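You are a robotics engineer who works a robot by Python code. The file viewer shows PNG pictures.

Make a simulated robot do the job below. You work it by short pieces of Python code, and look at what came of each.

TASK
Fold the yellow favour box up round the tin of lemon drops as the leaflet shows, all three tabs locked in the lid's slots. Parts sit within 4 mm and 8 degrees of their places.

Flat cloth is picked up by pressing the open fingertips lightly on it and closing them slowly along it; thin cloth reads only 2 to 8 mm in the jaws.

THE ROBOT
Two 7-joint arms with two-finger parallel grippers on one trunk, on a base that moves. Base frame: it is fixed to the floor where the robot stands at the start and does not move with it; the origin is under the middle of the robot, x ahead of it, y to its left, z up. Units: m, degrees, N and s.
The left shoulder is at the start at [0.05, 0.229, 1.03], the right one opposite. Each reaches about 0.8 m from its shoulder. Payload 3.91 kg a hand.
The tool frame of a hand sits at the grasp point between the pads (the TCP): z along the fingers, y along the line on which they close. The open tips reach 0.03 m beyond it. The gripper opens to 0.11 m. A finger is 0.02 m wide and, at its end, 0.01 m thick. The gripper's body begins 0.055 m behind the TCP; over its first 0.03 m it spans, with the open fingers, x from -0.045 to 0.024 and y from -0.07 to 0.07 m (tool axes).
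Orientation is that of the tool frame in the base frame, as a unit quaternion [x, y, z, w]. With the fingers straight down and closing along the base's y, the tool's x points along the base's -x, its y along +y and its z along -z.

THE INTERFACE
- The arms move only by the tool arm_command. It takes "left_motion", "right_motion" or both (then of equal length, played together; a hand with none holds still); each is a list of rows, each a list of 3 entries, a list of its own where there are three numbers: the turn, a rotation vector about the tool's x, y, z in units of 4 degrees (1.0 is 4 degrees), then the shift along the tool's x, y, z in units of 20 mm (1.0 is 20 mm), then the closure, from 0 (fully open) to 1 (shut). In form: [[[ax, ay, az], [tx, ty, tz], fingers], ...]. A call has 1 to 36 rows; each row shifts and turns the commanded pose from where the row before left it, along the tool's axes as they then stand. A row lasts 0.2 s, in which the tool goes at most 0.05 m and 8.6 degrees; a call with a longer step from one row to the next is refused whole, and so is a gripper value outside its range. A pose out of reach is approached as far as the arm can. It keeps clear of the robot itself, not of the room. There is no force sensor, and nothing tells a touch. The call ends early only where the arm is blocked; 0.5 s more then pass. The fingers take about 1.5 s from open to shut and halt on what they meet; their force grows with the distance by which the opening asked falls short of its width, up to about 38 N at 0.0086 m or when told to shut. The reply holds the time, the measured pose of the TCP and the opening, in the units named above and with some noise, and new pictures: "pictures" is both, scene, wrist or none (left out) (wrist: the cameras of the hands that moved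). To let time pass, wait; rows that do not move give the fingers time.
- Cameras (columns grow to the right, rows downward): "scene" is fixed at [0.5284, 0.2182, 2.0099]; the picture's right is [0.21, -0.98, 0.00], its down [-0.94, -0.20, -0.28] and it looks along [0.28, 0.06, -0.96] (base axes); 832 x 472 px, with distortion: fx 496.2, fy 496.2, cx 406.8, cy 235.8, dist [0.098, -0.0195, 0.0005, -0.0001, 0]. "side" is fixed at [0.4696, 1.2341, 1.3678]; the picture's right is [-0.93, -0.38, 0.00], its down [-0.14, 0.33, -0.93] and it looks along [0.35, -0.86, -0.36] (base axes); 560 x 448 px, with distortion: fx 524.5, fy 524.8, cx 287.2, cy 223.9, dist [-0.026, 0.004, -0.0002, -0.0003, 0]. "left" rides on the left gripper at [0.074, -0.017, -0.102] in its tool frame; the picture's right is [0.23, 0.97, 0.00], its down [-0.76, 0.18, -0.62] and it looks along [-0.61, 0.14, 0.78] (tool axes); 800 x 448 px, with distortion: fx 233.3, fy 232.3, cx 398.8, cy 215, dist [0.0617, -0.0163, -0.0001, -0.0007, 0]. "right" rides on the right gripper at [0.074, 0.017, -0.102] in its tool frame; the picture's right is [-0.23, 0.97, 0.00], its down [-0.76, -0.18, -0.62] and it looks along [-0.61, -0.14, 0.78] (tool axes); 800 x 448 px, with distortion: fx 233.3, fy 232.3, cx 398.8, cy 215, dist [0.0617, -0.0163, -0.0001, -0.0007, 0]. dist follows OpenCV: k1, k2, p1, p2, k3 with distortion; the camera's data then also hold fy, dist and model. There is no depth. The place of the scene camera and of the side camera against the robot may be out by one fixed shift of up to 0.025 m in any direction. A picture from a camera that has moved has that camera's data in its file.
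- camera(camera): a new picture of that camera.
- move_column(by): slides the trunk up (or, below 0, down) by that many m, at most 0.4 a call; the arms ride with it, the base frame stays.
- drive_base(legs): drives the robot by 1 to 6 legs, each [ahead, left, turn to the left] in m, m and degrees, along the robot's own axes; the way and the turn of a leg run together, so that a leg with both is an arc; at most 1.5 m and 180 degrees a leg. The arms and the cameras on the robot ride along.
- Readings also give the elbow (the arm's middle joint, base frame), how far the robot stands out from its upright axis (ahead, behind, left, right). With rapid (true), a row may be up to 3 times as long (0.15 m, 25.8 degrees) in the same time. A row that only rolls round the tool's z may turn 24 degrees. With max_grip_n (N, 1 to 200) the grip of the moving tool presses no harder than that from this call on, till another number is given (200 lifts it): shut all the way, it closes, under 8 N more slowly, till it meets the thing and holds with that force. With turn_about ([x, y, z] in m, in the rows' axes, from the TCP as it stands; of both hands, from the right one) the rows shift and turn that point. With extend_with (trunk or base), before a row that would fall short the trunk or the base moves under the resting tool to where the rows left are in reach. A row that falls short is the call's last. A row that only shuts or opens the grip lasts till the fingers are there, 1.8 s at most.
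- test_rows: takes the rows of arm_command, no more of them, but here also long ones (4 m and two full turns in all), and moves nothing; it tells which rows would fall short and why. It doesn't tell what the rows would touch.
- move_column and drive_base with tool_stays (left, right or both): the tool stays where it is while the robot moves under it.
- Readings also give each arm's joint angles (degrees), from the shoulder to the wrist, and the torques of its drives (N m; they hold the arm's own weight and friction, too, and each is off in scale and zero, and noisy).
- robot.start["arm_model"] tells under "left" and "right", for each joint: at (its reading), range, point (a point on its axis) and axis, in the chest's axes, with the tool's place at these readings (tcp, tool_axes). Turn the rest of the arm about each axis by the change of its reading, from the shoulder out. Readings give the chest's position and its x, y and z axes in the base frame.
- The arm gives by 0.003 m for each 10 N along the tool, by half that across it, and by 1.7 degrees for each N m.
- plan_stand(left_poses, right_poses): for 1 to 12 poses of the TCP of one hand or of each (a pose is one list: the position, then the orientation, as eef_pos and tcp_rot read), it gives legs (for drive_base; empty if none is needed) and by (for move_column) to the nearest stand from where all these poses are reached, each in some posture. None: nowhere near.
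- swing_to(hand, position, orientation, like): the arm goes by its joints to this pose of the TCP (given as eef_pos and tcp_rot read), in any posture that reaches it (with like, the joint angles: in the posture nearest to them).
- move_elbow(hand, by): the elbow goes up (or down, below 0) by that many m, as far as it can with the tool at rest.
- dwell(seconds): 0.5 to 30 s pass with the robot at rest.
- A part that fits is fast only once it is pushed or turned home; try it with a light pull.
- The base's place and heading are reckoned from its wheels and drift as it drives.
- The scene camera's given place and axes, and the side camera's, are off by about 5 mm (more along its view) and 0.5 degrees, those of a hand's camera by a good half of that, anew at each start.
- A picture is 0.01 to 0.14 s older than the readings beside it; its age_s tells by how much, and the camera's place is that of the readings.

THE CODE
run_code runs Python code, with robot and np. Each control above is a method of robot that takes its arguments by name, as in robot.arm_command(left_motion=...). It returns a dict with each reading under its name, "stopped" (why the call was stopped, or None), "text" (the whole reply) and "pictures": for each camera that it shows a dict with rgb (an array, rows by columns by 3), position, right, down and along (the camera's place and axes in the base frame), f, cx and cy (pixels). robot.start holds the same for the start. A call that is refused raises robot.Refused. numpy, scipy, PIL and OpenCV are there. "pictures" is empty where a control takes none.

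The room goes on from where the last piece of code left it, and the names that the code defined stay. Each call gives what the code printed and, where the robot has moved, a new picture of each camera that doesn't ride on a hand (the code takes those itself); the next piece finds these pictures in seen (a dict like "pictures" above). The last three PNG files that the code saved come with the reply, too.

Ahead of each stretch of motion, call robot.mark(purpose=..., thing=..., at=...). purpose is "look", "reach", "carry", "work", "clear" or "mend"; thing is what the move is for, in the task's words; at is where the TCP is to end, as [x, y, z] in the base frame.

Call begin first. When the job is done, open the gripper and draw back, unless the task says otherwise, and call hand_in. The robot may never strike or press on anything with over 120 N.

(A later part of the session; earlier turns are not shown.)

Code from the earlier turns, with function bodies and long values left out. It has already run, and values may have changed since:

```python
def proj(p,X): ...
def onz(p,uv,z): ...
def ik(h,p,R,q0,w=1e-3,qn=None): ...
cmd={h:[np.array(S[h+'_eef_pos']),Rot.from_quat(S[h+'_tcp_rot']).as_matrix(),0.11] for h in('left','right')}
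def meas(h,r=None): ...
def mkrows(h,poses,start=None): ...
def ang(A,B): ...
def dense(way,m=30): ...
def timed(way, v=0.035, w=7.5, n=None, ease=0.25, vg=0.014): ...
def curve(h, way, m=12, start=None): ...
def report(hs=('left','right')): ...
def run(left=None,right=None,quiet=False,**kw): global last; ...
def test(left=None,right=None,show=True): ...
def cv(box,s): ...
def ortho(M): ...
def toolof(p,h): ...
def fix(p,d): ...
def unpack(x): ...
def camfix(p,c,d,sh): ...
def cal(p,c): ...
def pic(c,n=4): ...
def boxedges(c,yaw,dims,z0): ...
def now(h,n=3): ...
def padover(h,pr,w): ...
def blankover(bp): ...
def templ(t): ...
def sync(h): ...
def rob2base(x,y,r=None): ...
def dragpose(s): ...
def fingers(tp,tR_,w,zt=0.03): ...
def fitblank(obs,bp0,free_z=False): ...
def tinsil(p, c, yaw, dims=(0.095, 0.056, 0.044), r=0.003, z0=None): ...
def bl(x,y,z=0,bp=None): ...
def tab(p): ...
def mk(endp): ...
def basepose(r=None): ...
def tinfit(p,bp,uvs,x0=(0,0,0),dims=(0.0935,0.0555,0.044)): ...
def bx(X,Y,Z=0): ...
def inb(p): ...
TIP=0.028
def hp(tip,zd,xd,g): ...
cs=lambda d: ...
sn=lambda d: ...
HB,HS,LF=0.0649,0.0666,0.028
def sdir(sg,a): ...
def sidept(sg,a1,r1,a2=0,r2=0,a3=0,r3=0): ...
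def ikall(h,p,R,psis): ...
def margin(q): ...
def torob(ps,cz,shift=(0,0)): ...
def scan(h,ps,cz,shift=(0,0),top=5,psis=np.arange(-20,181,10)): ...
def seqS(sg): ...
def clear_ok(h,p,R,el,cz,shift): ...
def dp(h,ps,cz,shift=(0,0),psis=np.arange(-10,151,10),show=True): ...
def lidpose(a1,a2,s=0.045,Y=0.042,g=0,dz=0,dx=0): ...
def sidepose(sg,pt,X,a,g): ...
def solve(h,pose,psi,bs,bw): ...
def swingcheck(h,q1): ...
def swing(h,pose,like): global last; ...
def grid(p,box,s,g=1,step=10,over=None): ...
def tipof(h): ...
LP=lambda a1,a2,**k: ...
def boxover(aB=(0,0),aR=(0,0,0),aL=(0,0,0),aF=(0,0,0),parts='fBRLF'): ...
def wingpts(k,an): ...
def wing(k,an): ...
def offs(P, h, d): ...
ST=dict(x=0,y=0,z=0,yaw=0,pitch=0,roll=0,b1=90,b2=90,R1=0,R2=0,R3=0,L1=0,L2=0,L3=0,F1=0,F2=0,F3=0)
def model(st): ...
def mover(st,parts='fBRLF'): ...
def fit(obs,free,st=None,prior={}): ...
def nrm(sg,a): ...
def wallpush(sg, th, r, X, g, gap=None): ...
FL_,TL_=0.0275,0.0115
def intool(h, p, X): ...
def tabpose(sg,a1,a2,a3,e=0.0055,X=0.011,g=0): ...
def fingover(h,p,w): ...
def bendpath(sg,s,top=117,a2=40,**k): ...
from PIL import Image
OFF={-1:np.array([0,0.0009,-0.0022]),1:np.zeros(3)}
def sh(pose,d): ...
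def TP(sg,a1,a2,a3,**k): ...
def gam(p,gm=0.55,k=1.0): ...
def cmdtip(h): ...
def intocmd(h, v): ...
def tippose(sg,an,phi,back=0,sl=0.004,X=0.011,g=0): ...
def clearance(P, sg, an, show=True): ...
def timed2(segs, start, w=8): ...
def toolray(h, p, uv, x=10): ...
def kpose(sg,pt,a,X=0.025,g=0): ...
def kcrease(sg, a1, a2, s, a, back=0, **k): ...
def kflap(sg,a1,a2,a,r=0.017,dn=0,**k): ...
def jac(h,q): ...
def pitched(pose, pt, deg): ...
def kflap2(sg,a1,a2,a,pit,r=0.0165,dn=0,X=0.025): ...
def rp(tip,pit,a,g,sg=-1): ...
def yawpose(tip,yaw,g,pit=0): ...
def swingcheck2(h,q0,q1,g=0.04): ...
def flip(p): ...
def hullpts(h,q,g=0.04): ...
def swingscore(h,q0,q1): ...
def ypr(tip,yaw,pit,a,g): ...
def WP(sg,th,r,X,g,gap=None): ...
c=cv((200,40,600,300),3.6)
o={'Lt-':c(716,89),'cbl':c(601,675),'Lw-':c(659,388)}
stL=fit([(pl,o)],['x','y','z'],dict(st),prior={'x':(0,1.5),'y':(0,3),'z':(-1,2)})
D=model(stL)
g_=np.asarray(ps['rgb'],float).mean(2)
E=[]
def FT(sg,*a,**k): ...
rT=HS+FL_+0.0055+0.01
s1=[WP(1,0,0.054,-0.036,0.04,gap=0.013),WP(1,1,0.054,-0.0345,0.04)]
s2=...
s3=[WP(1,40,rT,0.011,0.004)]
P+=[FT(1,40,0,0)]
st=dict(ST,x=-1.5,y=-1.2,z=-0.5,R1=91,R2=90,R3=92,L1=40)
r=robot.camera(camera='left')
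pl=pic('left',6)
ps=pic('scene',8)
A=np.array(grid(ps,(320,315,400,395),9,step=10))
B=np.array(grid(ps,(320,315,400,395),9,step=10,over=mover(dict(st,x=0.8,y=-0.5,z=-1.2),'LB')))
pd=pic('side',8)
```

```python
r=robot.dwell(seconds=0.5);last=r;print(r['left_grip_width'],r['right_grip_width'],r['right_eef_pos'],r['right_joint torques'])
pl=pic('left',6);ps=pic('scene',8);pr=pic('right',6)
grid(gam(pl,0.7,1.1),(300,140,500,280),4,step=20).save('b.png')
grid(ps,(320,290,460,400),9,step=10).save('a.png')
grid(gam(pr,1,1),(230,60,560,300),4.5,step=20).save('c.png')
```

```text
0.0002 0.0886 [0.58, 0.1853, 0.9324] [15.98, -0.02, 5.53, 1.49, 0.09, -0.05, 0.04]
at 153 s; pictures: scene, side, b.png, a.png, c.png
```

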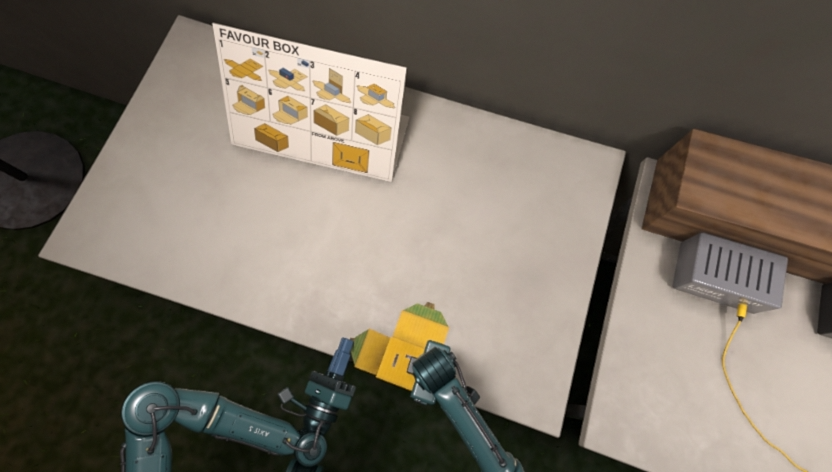

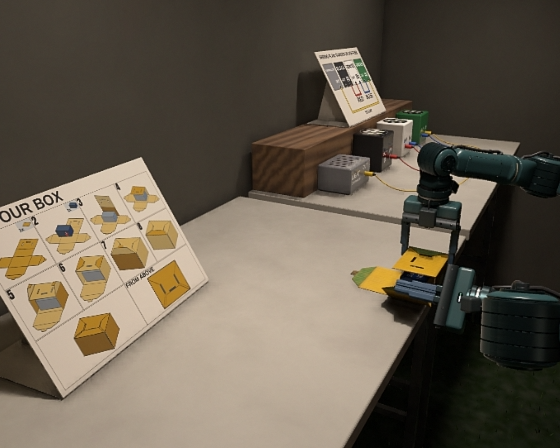

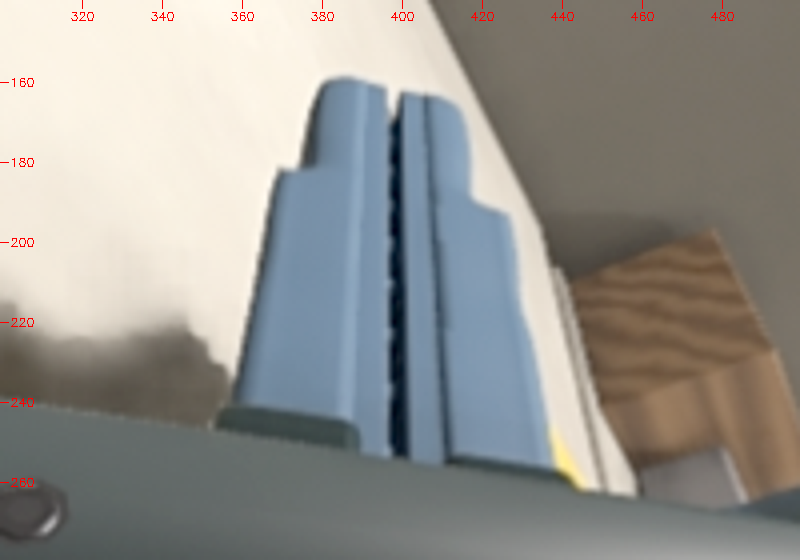

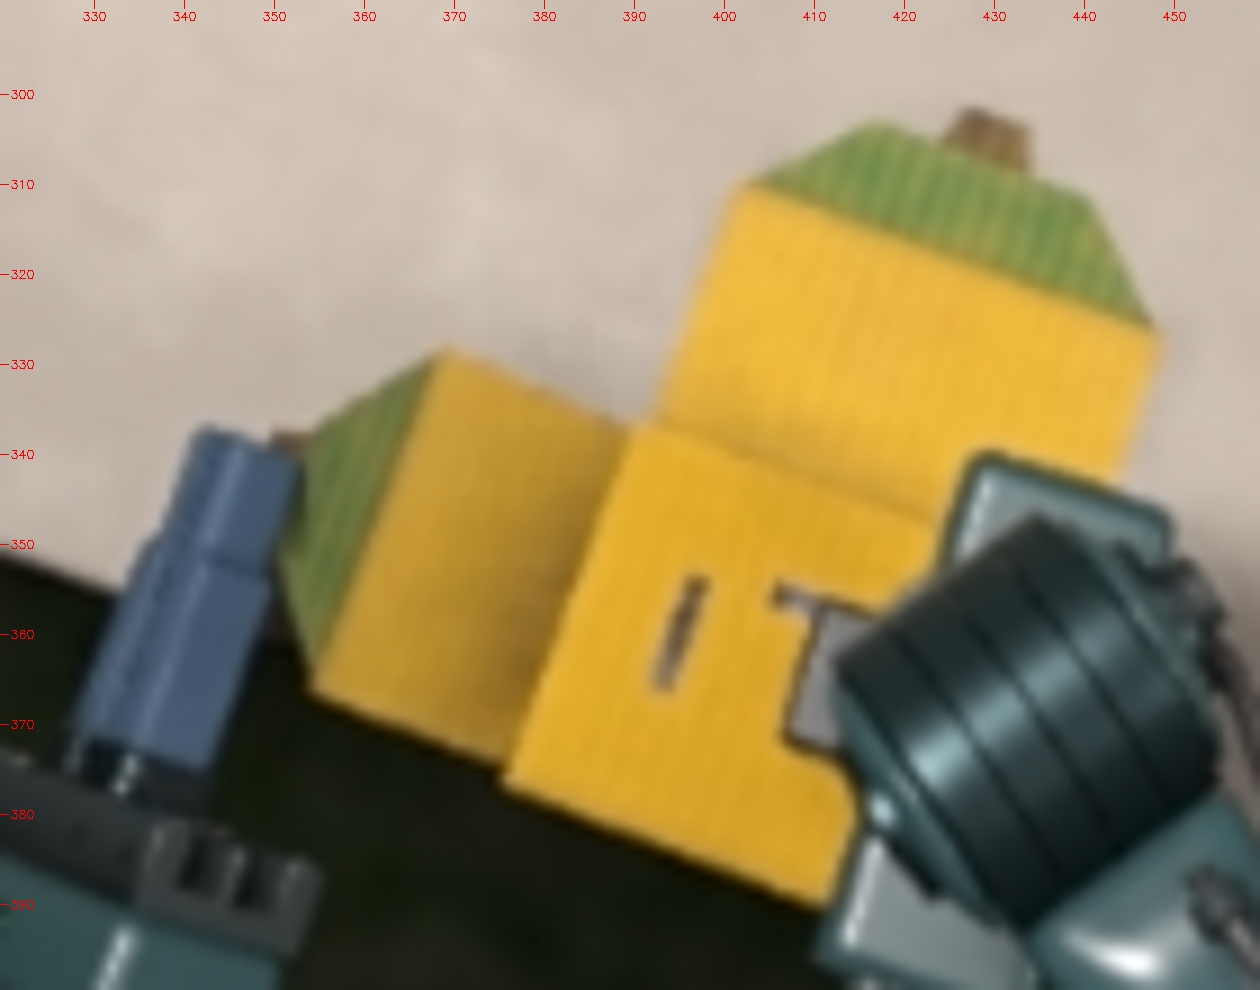

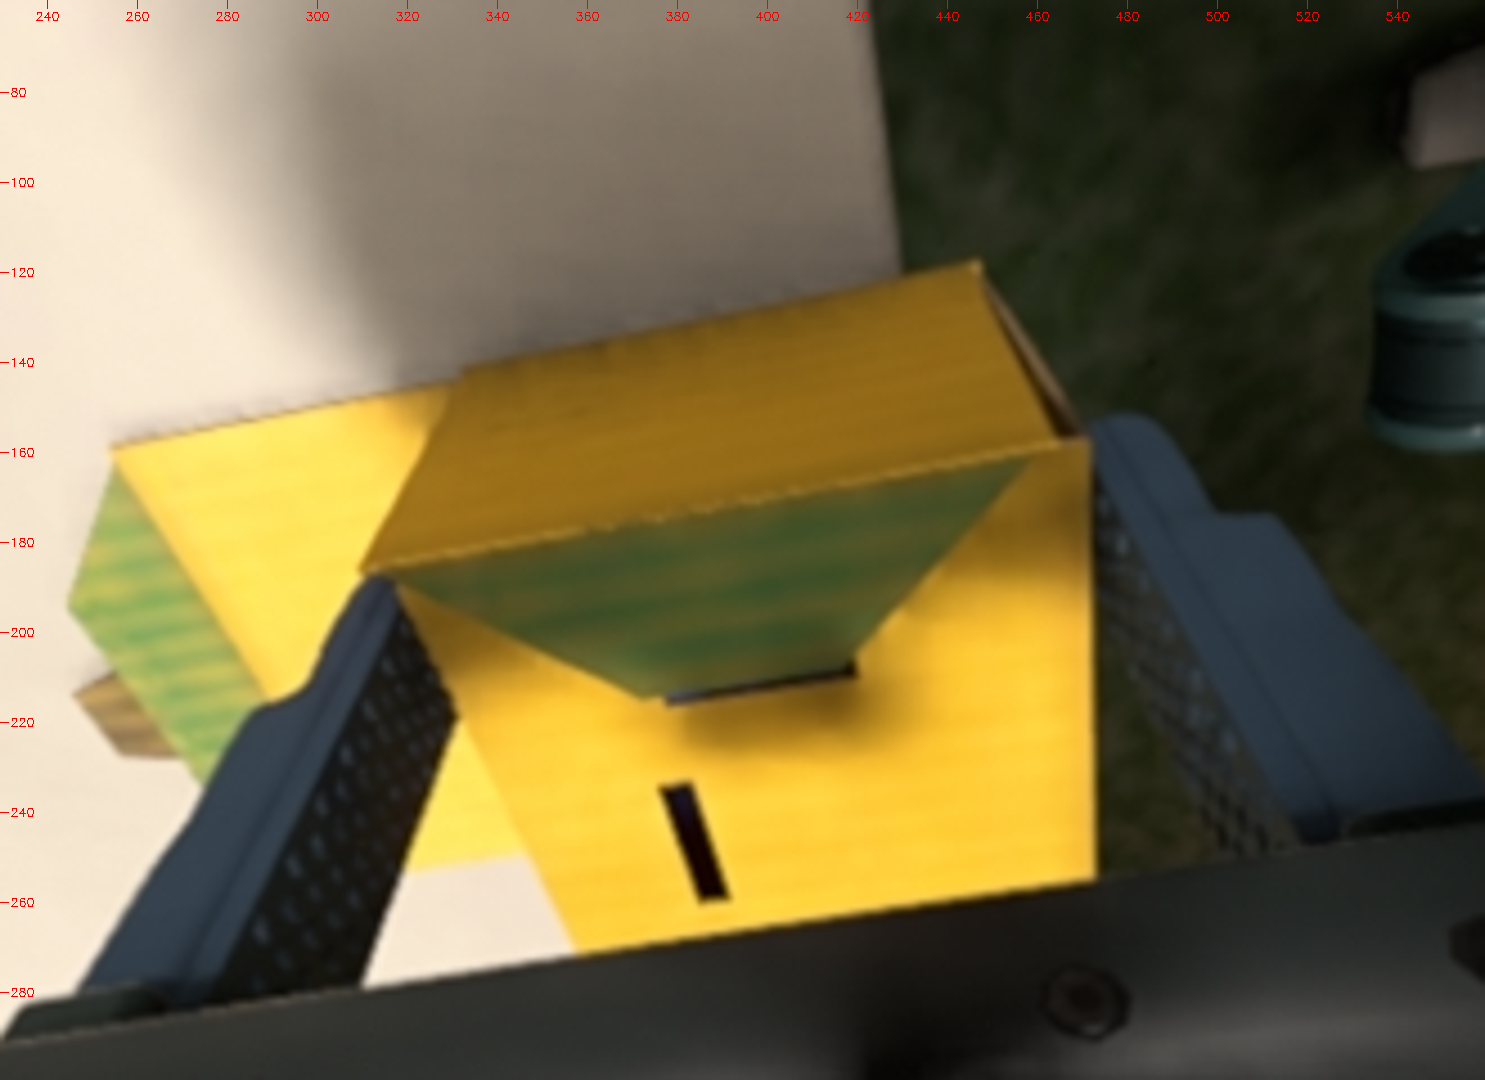

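```python
c=cv((320,290,460,400),9);c2=cv((230,60,560,300),4.5)
o1={'Lw+':c(443,345),'Lw-':c(309,688),'Lf+':c(321,414),'Lt+':c(271,430),'Btl':c(503,781),'Fw+':c(738,182),'Fw-':c(1162,330),'Ff+':c(872,119),'Ff-':c(1089,198),'Sml':c(680,634)}
stS=fit([(ps,o1)],['x','y','yaw','b1','L1'],dict(st,z=-1.2),prior={'b1':(90,1)})
o2={'Rw+':c2(360,571),'Btr':c2(1091,438),'Si1r':c2(666,707),'Si0r':c2(858,678),'Sf1r':c2(659,788),'Sf0r':c2(692,781),'Sf1l':c2(700,904),'Sf0l':c2(731,900),'Fw-':c2(109,445),'Rh-':c2(979,261),'Ff-':c2(67,606)}
stR=fit([(pr,o2)],['x','y','z','yaw','b1','R1'],dict(st),prior={'z':(-1.2,2)})
D=model(stR)
for kk in ['cbr','cfl','Lf+','Lf-']: print(kk,intocmd('right',intool('right',pr,D[kk])).round(1))
D=model(stS);print('crease by scene',(inb((D['Lb+']+D['Lb-'])/2)*1000).round(1),'nominal',(sidept(1,40,HS+FL_)*1000).round(1))
```

```text
rms 0.4 x=4.2±0.6 y=0.8±0.7 yaw=-1.5±0.3 b1=88.9±0.7 L1=41.6±1.2
rms 0.83 x=1.2±0.4 y=-1.5±0.3 z=-1.0±0.6 yaw=-1.2±0.2 b1=89.6±0.4 R1=91.2±0.4
cbr [-44.2 -59.2   1.1]
cfl [49.4 60.1  1.6]
Lf+ [ 20.  132.7  62.2]
Lf- [ -9.  133.4  62.1]
crease by scene [  7.6 131.8  61.3] nominal [  0.  132.8  60.5]
at 153 s; pictures: none, as the robot has not moved
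```

```python
def FB(a,dx): return FT(1,*a,X=0.011+dx)
way=[FB((39,14,6),-0.003),FB((35,29,28),-0.005),FB((26,34,64),-0.005),FB((17,33,100),-0.005)]
P1=timed(curve('left',way),v=0.010,w=8)
P1+=[(P1[-1][0],P1[-1][1],0.007)]
anL=(17,13,54)
def SP(sg,Y,z,X,a,g=0): return sh(sidepose(sg,np.array([0,sg*Y,z])/1000,X/1000,a,g),OFF[sg])
P2=timed(curve('left',[SP(1,135,64,9,322,0.006),SP(1,158,70,14,308,0.002),SP(1,179,54,20,290)],start=P1[-1]),v=0.012,w=8)
print(len(P1),len(P2));clearance([P1[-1]]+P2,1,anL);test(left=P1+P2)
robot.mark(purpose='work',thing='left tab of the favour box',at=P1[-1][0].tolist())
run(left=P1)
plb=pic('left',3)
grid(gam(plb,0.8,1),(250,100,550,300),4,step=20).save('a.png')
```

```text
17 8
5.3/29.3 7.3/32.1 12.8/40.6 11.5/48.9 7.2/52.9 9.6/54.1 13.4/49.3 15.4/43.6 16.0/41.5
every row is in reach
t 156.6 rows 17 chest [0.0537, 0.3322, 1.0317]
left p [0.5757 0.3576 0.8995] dev mm [-0.2  1.  -0.5] deg [ 0.1 -0.1  0.1] grip 0.0067 
   q [100.6, 20.7, -128.4, 119.6, -4.3, -96.8, -115.1] tq [11.39, -0.05, 5.27, -0.28, -0.73, -0.65, 0.04] elb [0.4289, 0.6182, 1.0725]
at 157 s; pictures: scene, side, a.png
```

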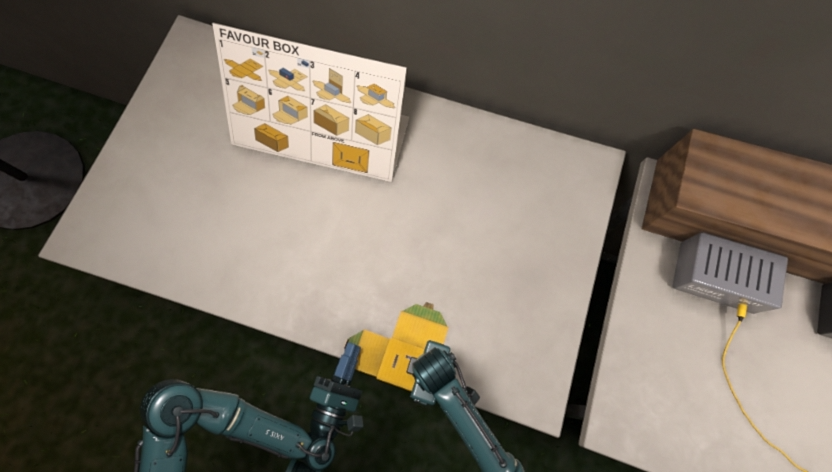

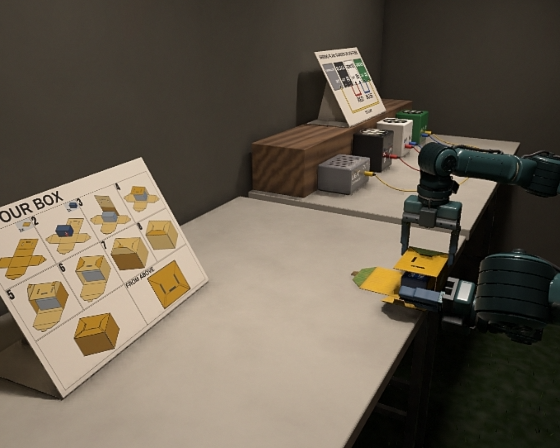

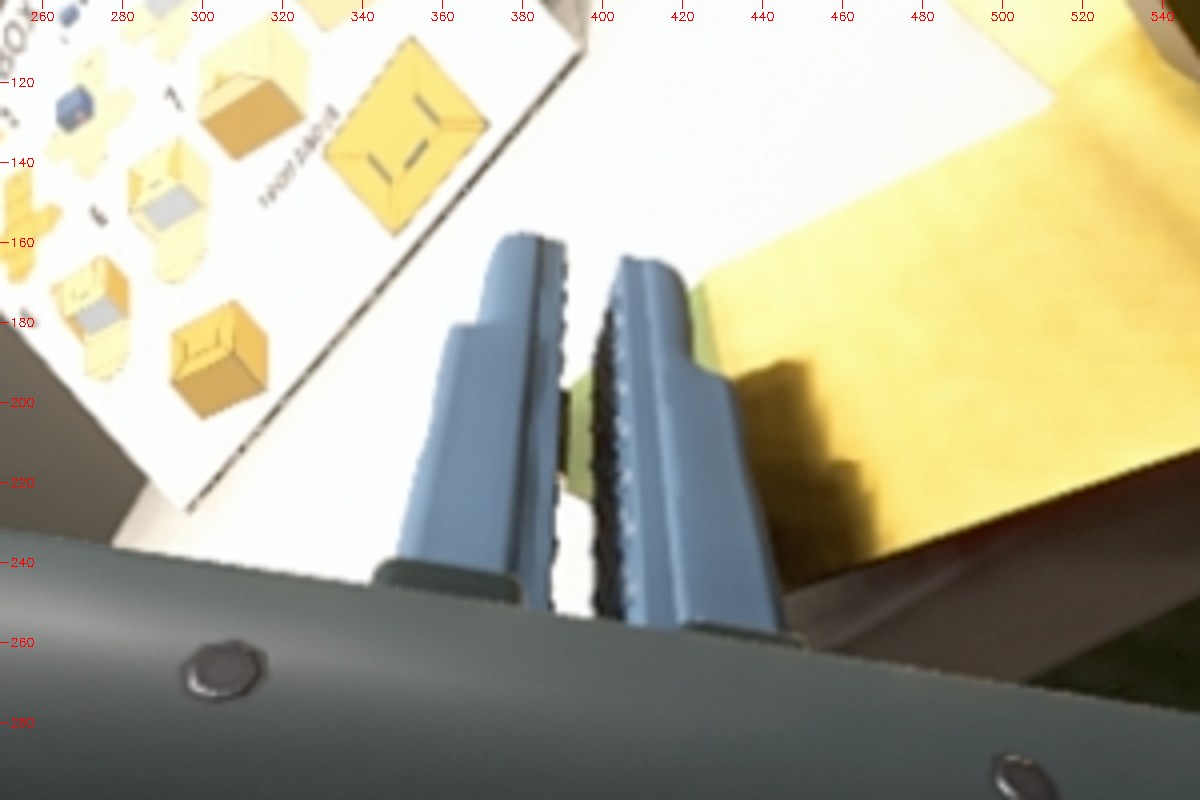

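```python
pl=pic('left',6)
grid(gam(pl,1.3,1),(360,160,460,250),10,step=10).save('b.png')
c=cv((250,100,550,300),4)
o={'Lw+':c(707,277),'Fh+':c(1058,98),'Lf-':c(566,490),'Lb+':c(570,392)}
s_=fit([(pl,o)],['x','y','z','L1','L2'],dict(st,L1=17,L2=13,L3=54),prior={'x':(-1,2),'y':(-1,2),'z':(-1,1.5)})
D=model(s_)
for kk in ['Lf+','Lf-','Lt+','Lt-']: print(kk,intool('left',pl,D[kk]).round(1))
grid(gam(pl,1.3,1),(330,100,600,280),5,step=20,over=mover(s_,'LF')).save('a.png')
```

```text
rms 0.28 x=0.3±0.8 y=-2.3±0.3 z=-0.8±0.6 L1=18.5±0.7 L2=15.4±2.1
Lf+ [-23.2   3.2  38.6]
Lf- [-23.1   3.2   9.6]
Lt+ [-17.9  -7.   33.3]
Lt- [-17.8  -7.   15.1]
at 157 s; pictures: b.png, a.png
```

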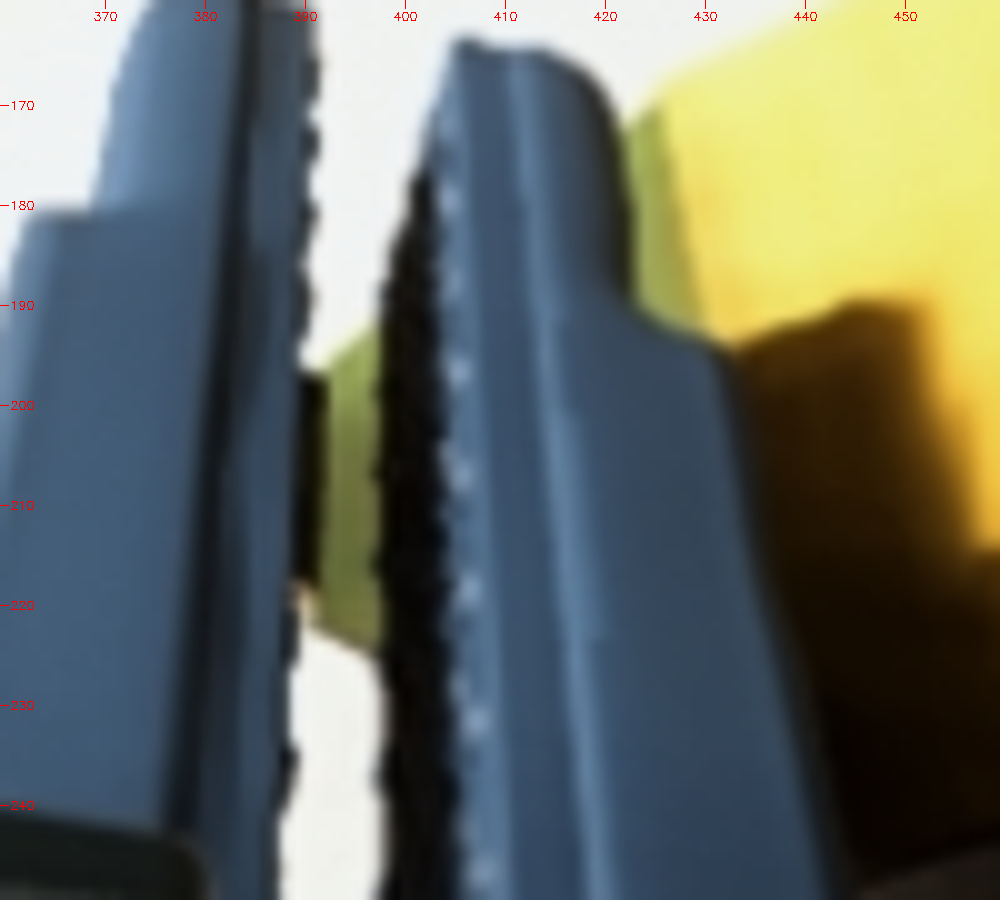

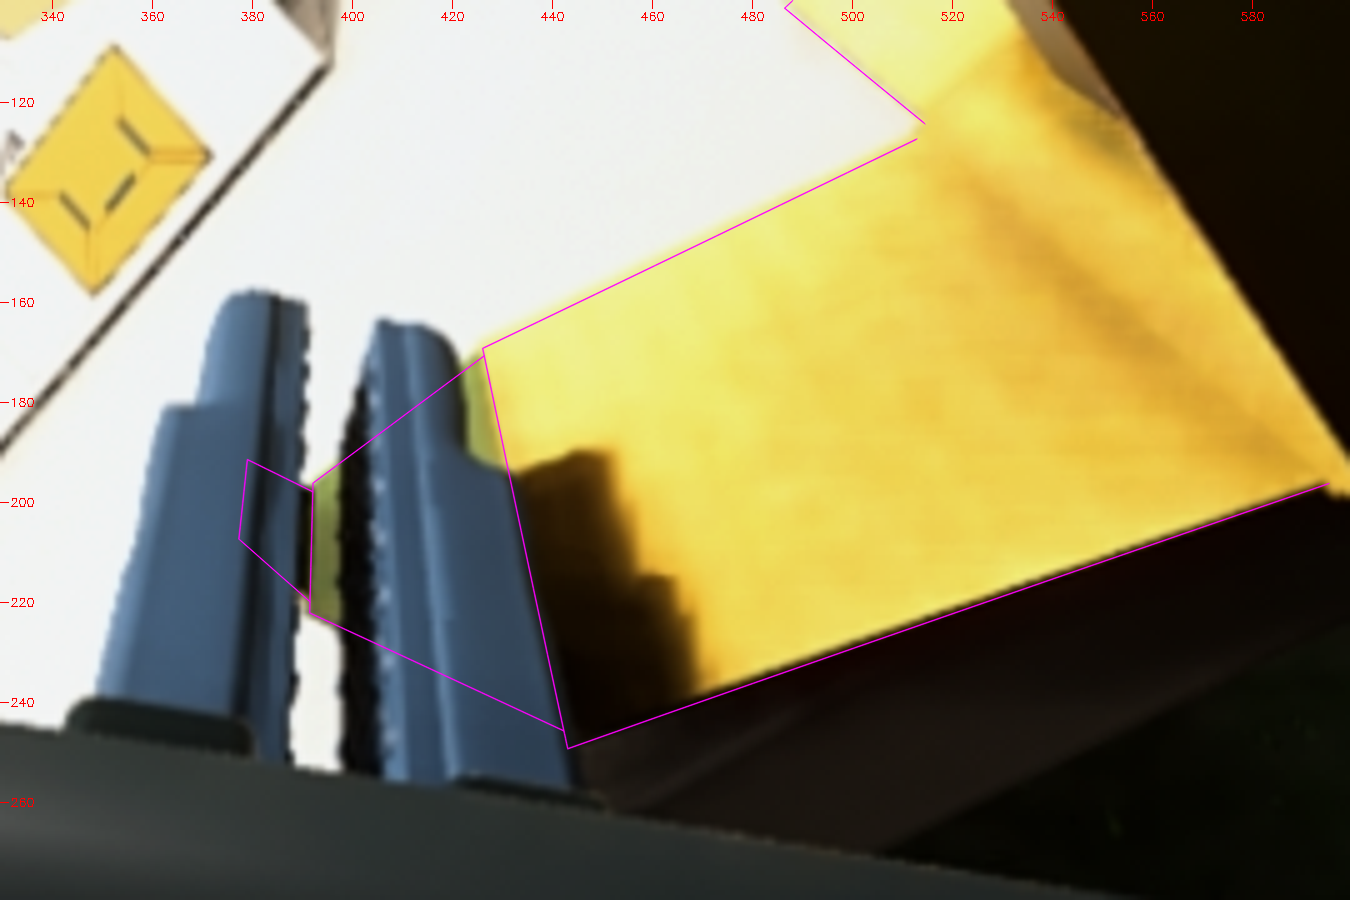

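```python
anL=(18.5,15.4,54)
P2=timed(curve('left',[SP(1,132,66,9,322,0.005),SP(1,156,73,15,306,0.001),SP(1,178,56,22,284)]),v=0.012,w=8)
clearance(P2,1,anL)
robot.mark(purpose='reach',thing='left tab of the favour box',at=P2[-1][0].tolist())
run(left=P2)
pl=pic('left',8)
grid(gam(pl,1.2,1),(380,100,640,290),5.4,step=20).save('a.png')
```

```text
5.1/31.8 10.2/39.5 12.8/49.8 9.0/55.0 8.1/57.8 11.4/56.6 14.6/51.5 16.4/46.5 16.9/44.7
t 159.0 rows 9 chest [0.0537, 0.3322, 1.0317]
left p [0.5959 0.4026 0.9065] dev mm [-1.  -1.5 -1.2] deg [-0.2  0.1  0. ] grip 0.0 
   q [91.0, 37.0, -116.9, 121.3, -14.8, -87.2, -81.2] tq [10.78, 0.03, 5.84, 0.45, -1.0, -0.45, 0.08] elb [0.4011, 0.7007, 1.0283]
at 159 s; pictures: scene, side, a.png
```

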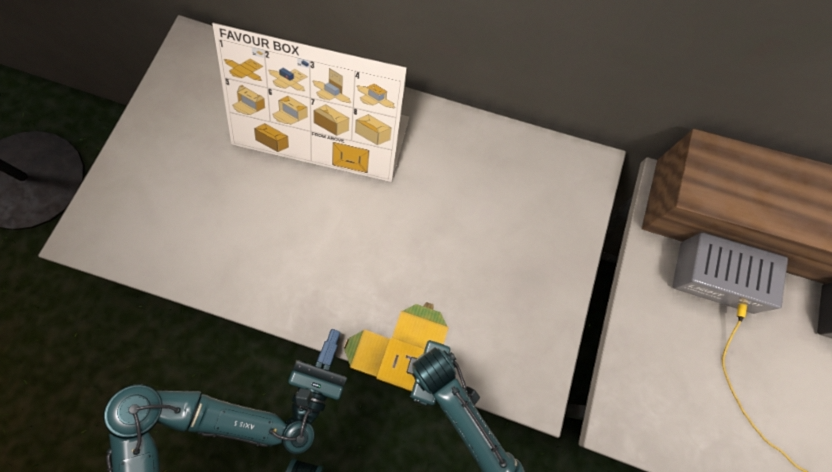

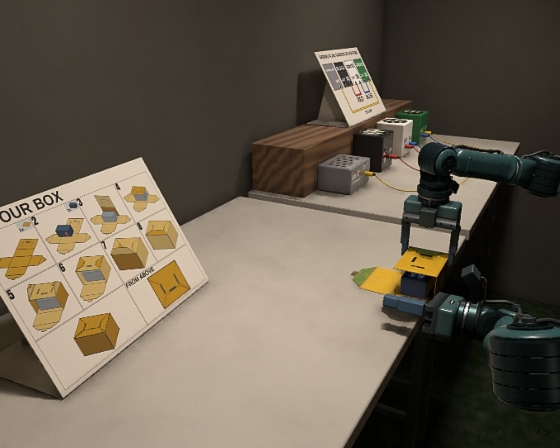

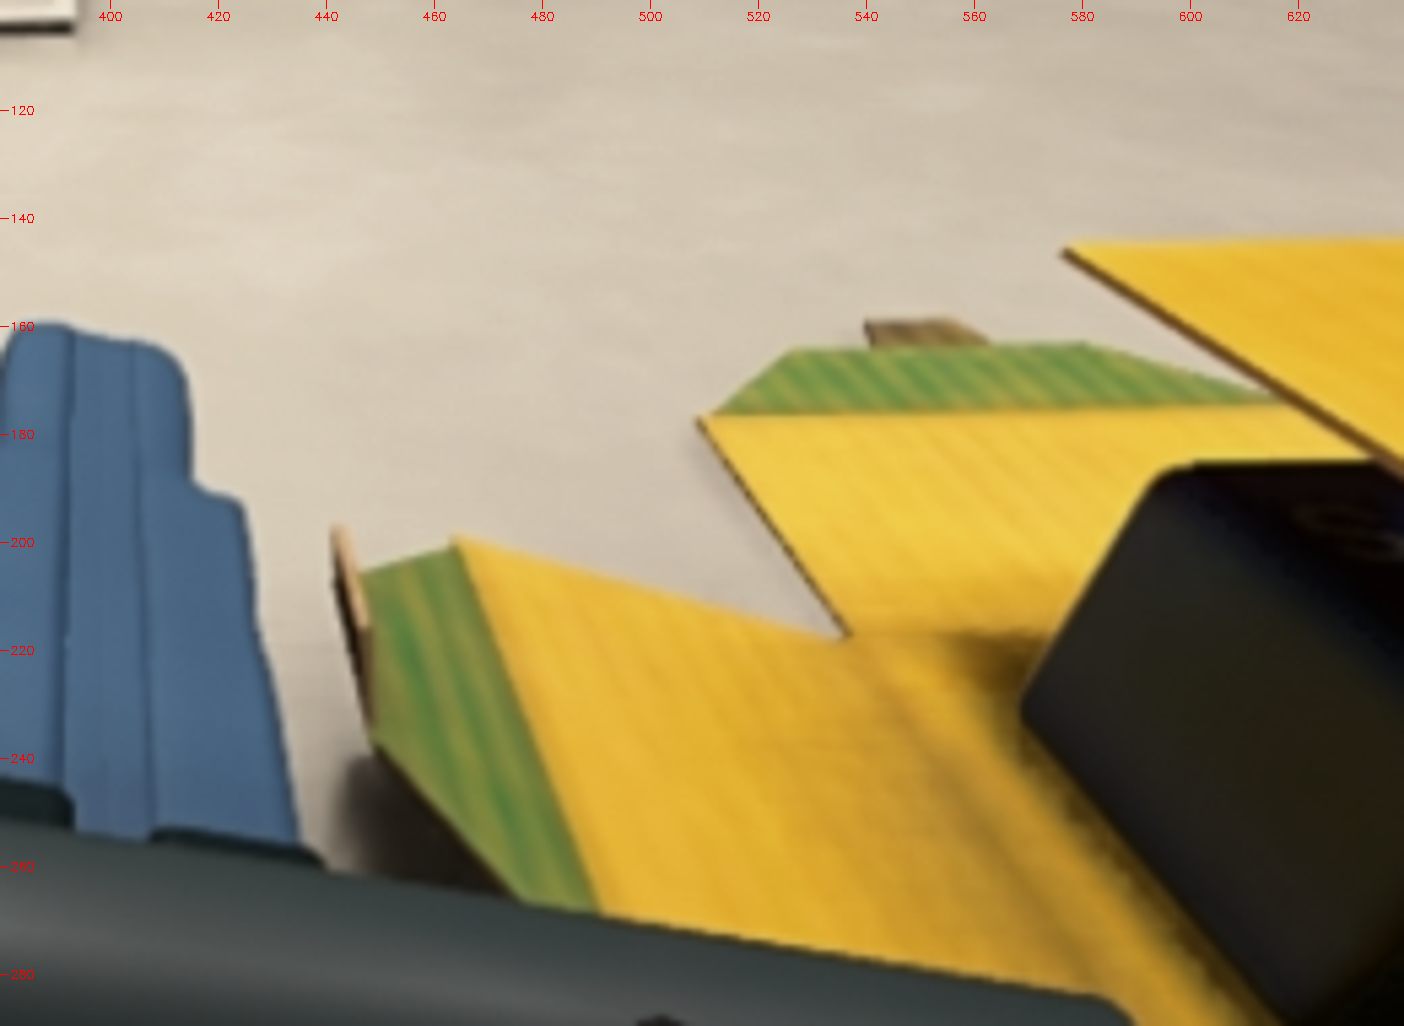

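```python
c=cv((380,100,640,290),5.4)
o={'Lw+':c(455,534),'Fh+':c(852,634),'Fw+':c(699,416),'Ff+':c(790,351),'Ff-':c(1088,342),'Ft+':c(865,320),'Lf-':c(374,742),'Lt+':c(338,524),'Lt-':c(364,628),'Bel':c(1066,246)}
s_=fit([(pl,o)],['x','y','z','yaw','L1','L2','L3','F2'],dict(st,L1=17,L2=13,L3=54),prior={'x':(-1,3),'y':(-1,3),'z':(-1,3),'F2':(0,2)})
D=model(s_)
for kk in o: print(kk,intocmd('left',intool('left',pl,D[kk])).round(1),(proj(pl,[D[kk]])[0]-o[kk]).round(1))
print(cmdtip('left'),tipof('left')[0])
grid(gam(pl,1.2,1),(380,100,640,290),5.4,step=20,over=mover(s_,'LFB')).save('a.png')
```

```text
rms 0.68 x=-0.8±1.0 y=-1.6±0.6 z=-1.3±0.5 yaw=-0.5±0.2 L1=18.9±0.6 L2=12.2±1.9 L3=51.3±3.0 F2=2.8±0.9
Lw+ [ 44.  122.6  19.9] [0.5 0.3]
Fh+ [45.3 57.6 -1.7] [0.6 0.5]
Fw+ [111.9  57.   -1.7] [-0.3  1.4]
Ff+ [139.1  27.8  -0.4] [ 0.4 -0. ]
Ff- [138.6 -31.6  -0.5] [-0.5  0.5]
Ft+ [150.5   7.1   0.1] [0.5 0.5]
Lf- [-13.8 146.6  34.1] [0.1 0.2]
Lt+ [  9.8 147.9  45.5] [0.  0.3]
Lt- [ -8.4 148.1  45.5] [-0.  -0.4]
Bel [43.6 57.5 63.2] [-1.  -2.1]
[ 20.5 176.8  55.7] [ 20.3233 175.9543  55.9368]
at 159 s; pictures: a.png
```

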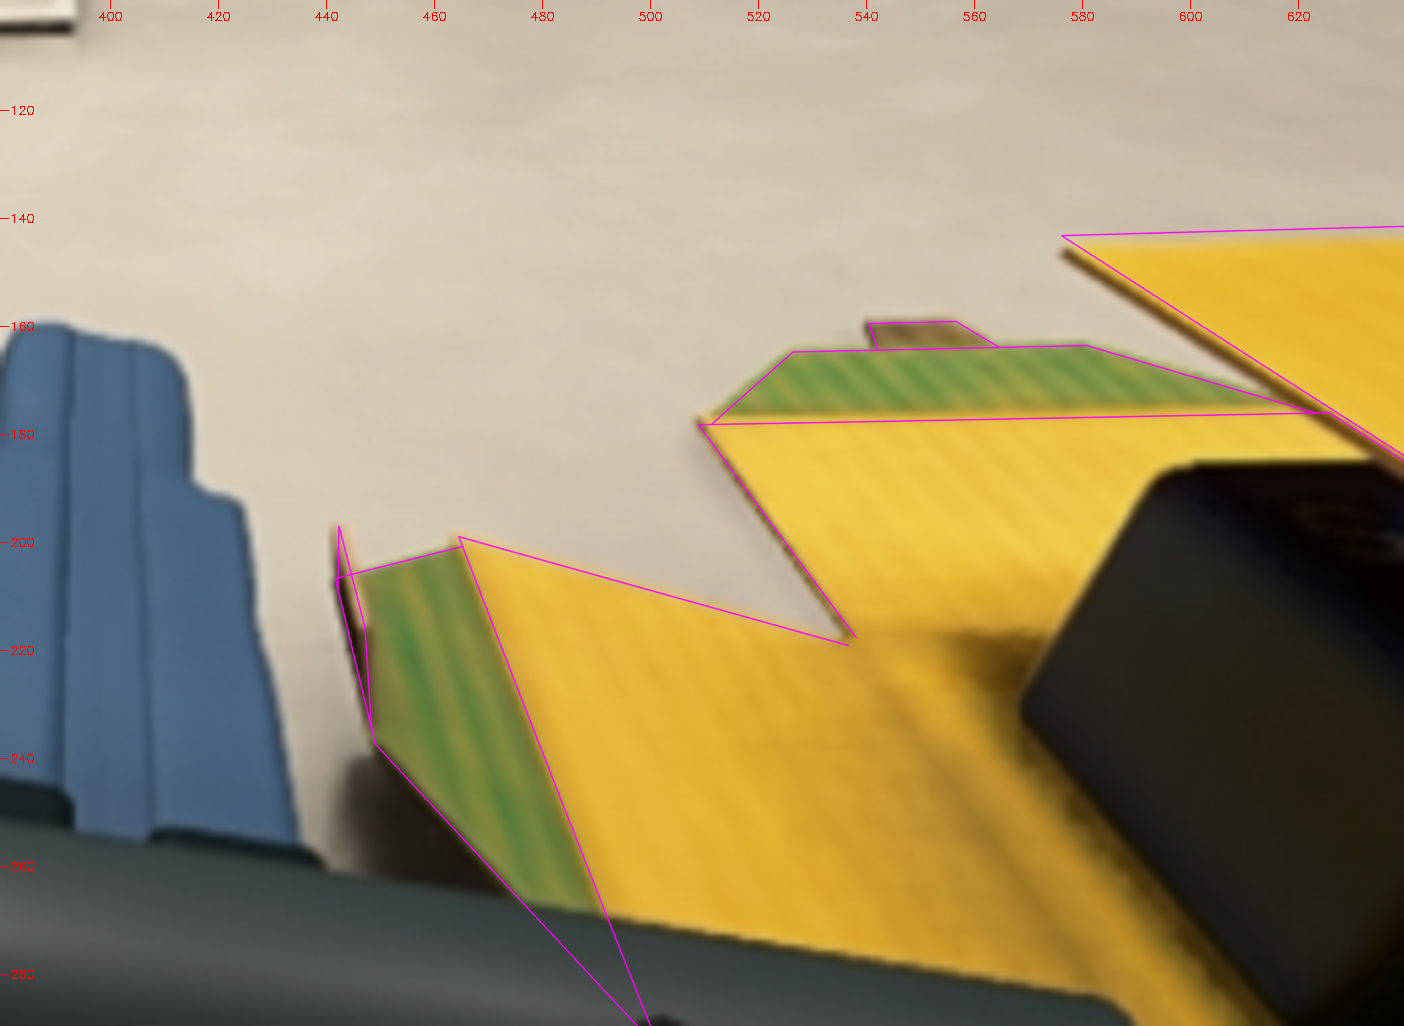

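```python
OFF[1]=np.array([0,-0.0011,-0.0012])
an0=(18.9,12.2,52)
TS4=[(an0,47),((10,17,68),46),((3,17,86),45),((0,11,102),46),((0,3,121),58),((0,0,143),76),((0,0,165),90)]
kw=dict(X=0.032,sl=0.002)
w0=[SP(1,172,60,28,252),tippose(1,an0,48,back=0.006,**kw)]
P1=timed2([(w0,0.010),([tippose(1,*x,**kw) for x in TS4[:3]],0.006),([tippose(1,*x,**kw) for x in TS4[3:]],0.0035)],tuple(cmd['left']))
clearance(P1,1,an0);r=test(left=P1)
robot.mark(purpose='work',thing='left tab of the favour box',at=P1[-1][0].tolist())
run(left=P1)
pp=pic('left',6)
s2=dict(s_,L1=0,L2=0,L3=165)
A=np.array(grid(gam(pp,1.1,1),(320,130,480,270),5,step=20));B=np.array(grid(gam(pp,1.1,1),(320,130,480,270),5,step=20,over=mover(s2,'LF')))
Image.fromarray(np.hstack([A,B])).save('a.png')
```

```text
15.7/45.3 14.9/47.4 12.5/49.4 10.5/48.2 9.9/47.0 11.0/46.0 10.8/45.2 6.7/44.5 0.8/40.2 0.0/34.2 0.0/28.2 0.0/22.1 0.0/16.2 0.0/12.7 0.0/9.2 0.0/6.4 0.2/5.6 0.0/5.4 0.5/5.5 0.0/5.2 1.7/4.8 2.7/4.7
every row is in reach
t 163.7 rows 22 chest [0.0538, 0.3318, 1.029]
left p [0.6045 0.3668 0.8647] dev mm [-0.1 -0.1  0.3] deg [ 0.2 -0.   0.2] grip 0.0 
   q [82.0, 29.5, -113.5, 112.2, -18.7, -88.0, -67.9] tq [11.68, 0.1, 5.66, 1.19, -0.75, -0.27, 0.0] elb [0.4134, 0.6646, 0.9857]
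at 164 s; pictures: scene, side, a.png
```

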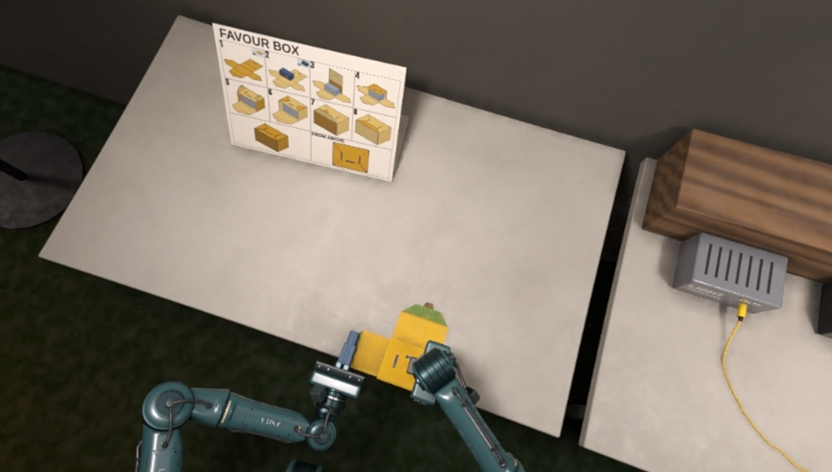

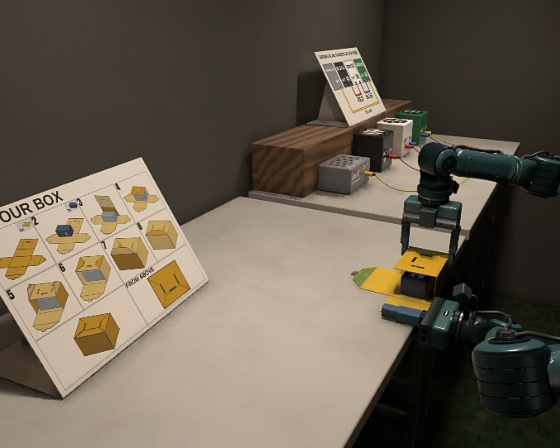

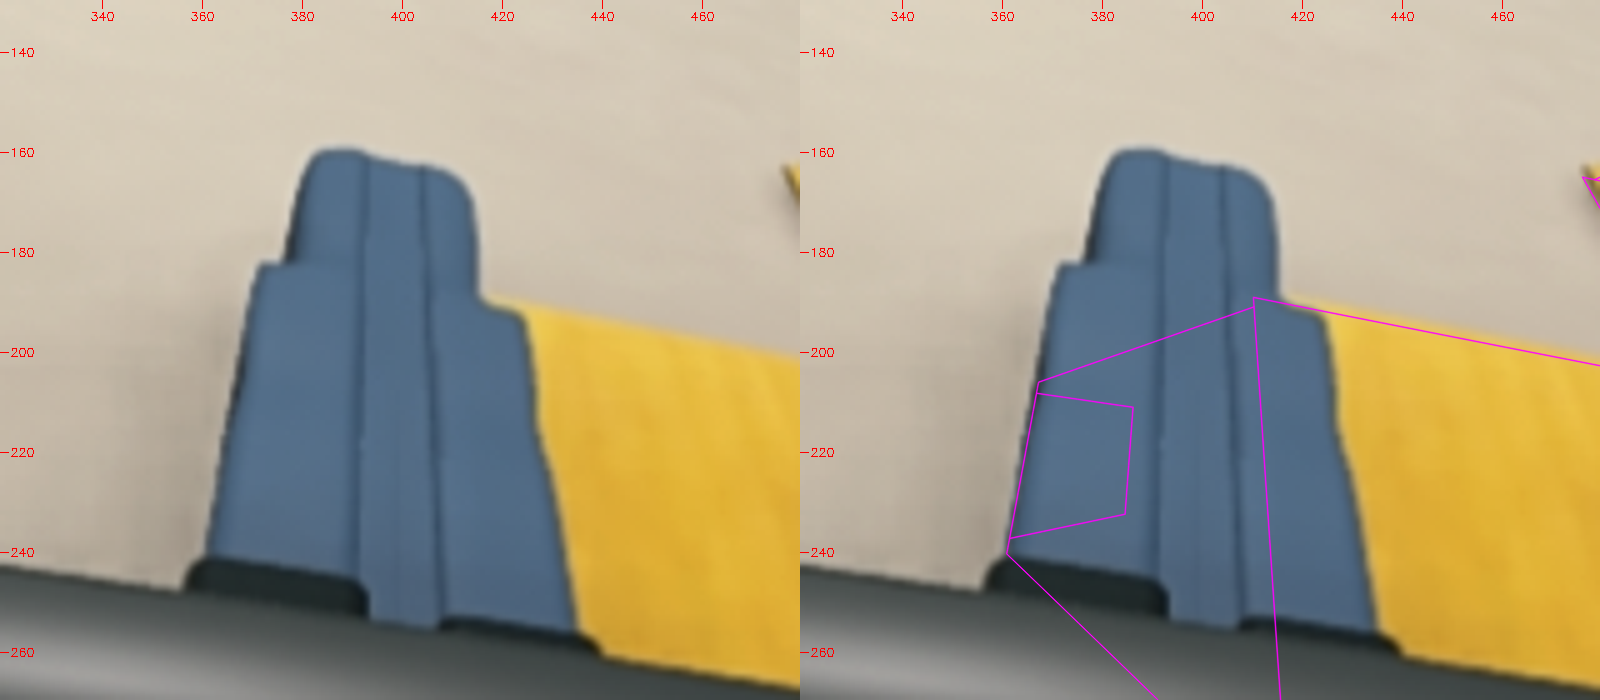

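```python
up1=[tippose(1,(0,0,140),90,**kw),tippose(1,(0,3,112),90,back=0.0005,**kw),tippose(1,(5,10,97),90,back=0.001,**kw)]
up2=[tippose(1,(9.5,13,92),92,back=0.009,**kw),SP(1,170,49,31,298),SP(1,178,24,30,318)]
P3=timed2([(up1,0.005),(up2,0.011)],tuple(cmd['left']))
clearance(P3,1,(9.5,13,92));test(left=P3)
robot.mark(purpose='reach',thing='left flap of the favour box',at=P3[-1][0].tolist())
run(left=P3)
pl=pic('left',8)
grid(gam(pl,1.2,1),(380,70,640,280),5,step=20).save('a.png')
```

```text
0.0/6.0 0.0/9.7 0.0/13.3 0.0/18.3 0.0/23.3 0.0/30.6 8.4/41.0 8.9/40.1 4.7/37.7 11.3/35.2 14.2/30.6 11.4/20.0 8.5/10.5 9.0/7.3
every row is in reach
t 166.9 rows 14 chest [0.0528, 0.3314, 1.0268]
left p [0.6072 0.403  0.8756] dev mm [ 0.9 -0.2  0.8] deg [ 0.  -0.1 -0.3] grip 0.0 
   q [95.2, 31.6, -127.0, 116.9, -14.2, -87.7, -105.6] tq [11.06, -0.05, 5.64, -0.14, -0.92, -0.6, 0.04] elb [0.4119, 0.6773, 1.039]
at 167 s; pictures: scene, side, a.png
```

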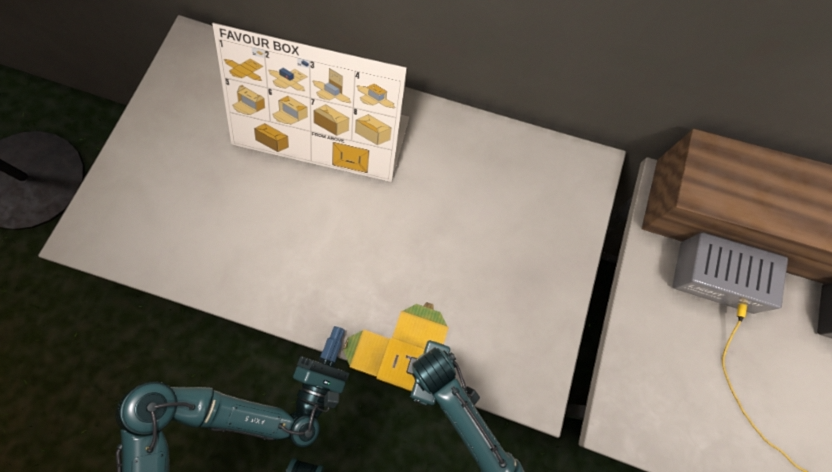

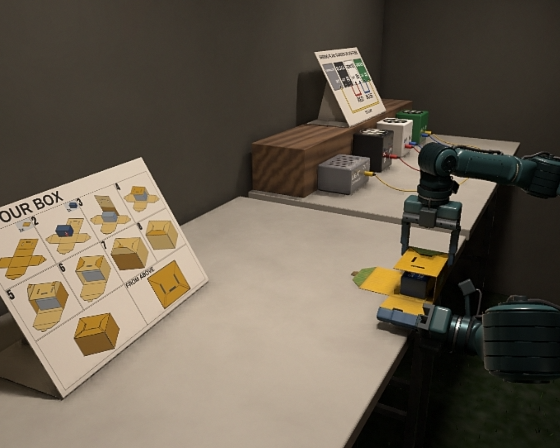

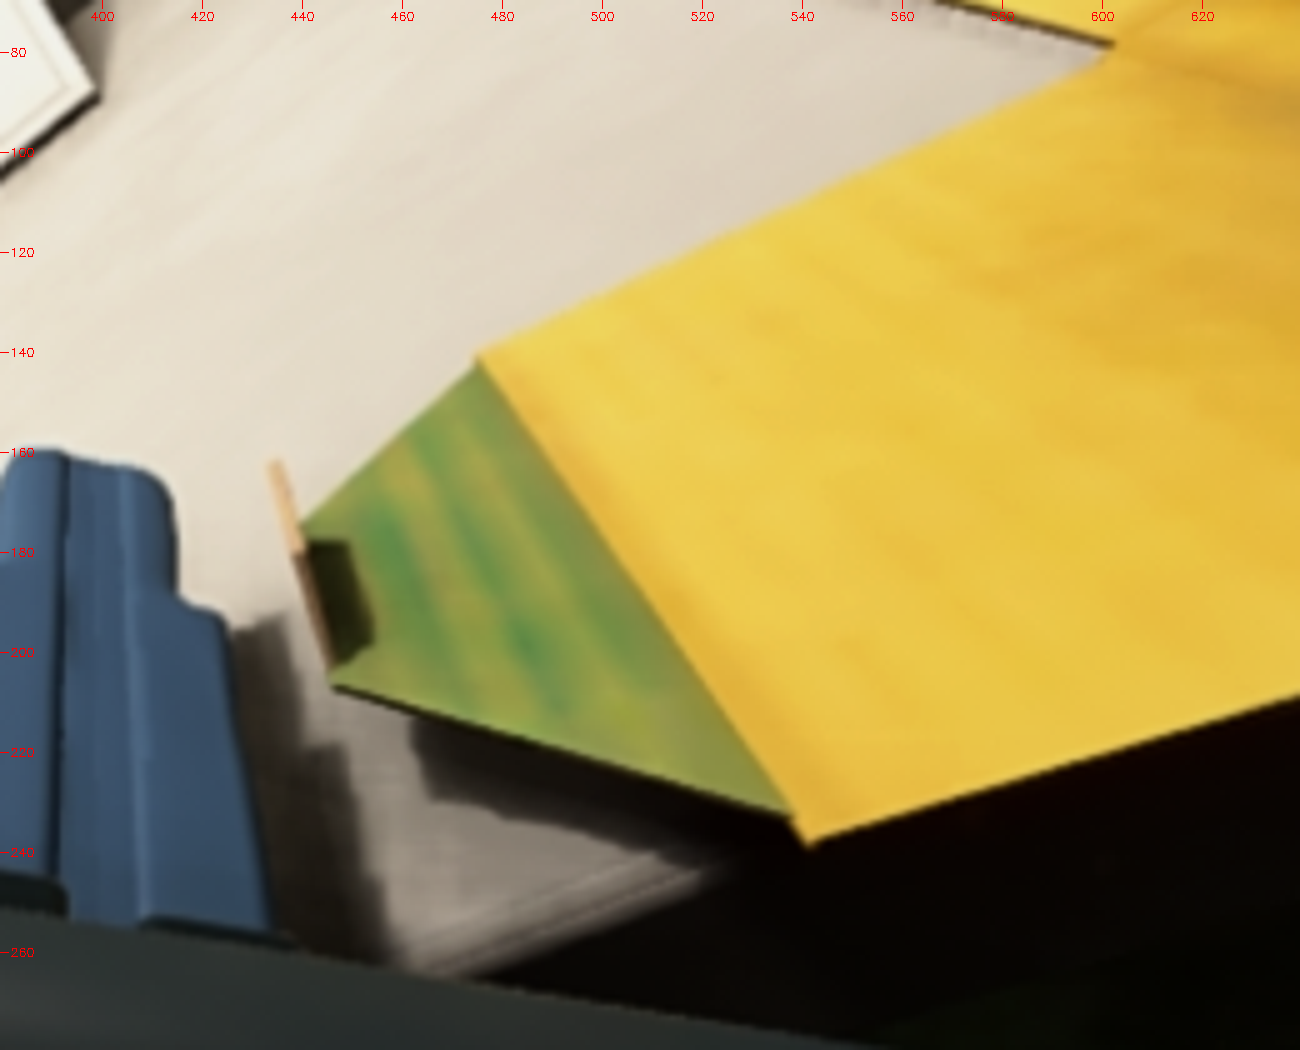

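```python
c=cv((380,70,640,280),5)
o={'Lw+':c(477,351),'Fh+':c(1114,44),'Lw-':c(808,845),'Lr-':c(793,816),'Lf-':c(331,683),'Lb-':c(331,668),'Lt+':c(275,460),'Lt-':c(299,552)}
s_=fit([(pl,o)],['x','y','z','yaw','L1','L2','L3'],dict(st,L1=9,L2=10,L3=90),prior={'x':(-1,3),'y':(-1,3),'z':(-1,1.5)})
D=model(s_)
for kk in o: print(kk,intocmd('left',intool('left',pl,D[kk])).round(1),(proj(pl,[D[kk]])[0]-o[kk]).round(1))
grid(gam(pl,1.2,1),(410,130,560,250),9,step=20,over=mover(s_,'LFB')).save('a.png')
```

```text
rms 0.35 x=0.6±0.4 y=-0.8±0.1 z=-0.1±0.4 yaw=-0.6±0.2 L1=7.5±0.4 L2=10.2±1.0 L3=89.5±1.8
Lw+ [ 45.5 126.9   6.2] [0.1 0.9]
Fh+ [47.  58.8 -2.4] [0.4 0.1]
Lw- [-41.5 127.4   6.2] [ 0.3 -0.6]
Lr- [-39.  127.4   6.2] [-0.3  0.1]
Lf- [-12.4 153.4  14.5] [0.2 0.1]
Lb- [-10.2 153.4  14.5] [-0.5  0.3]
Lt+ [ 11.2 149.9  25.4] [-0.1 -0.1]
Lt- [ -7.  150.   25.5] [-0.  -0.3]
at 167 s; pictures: a.png
```

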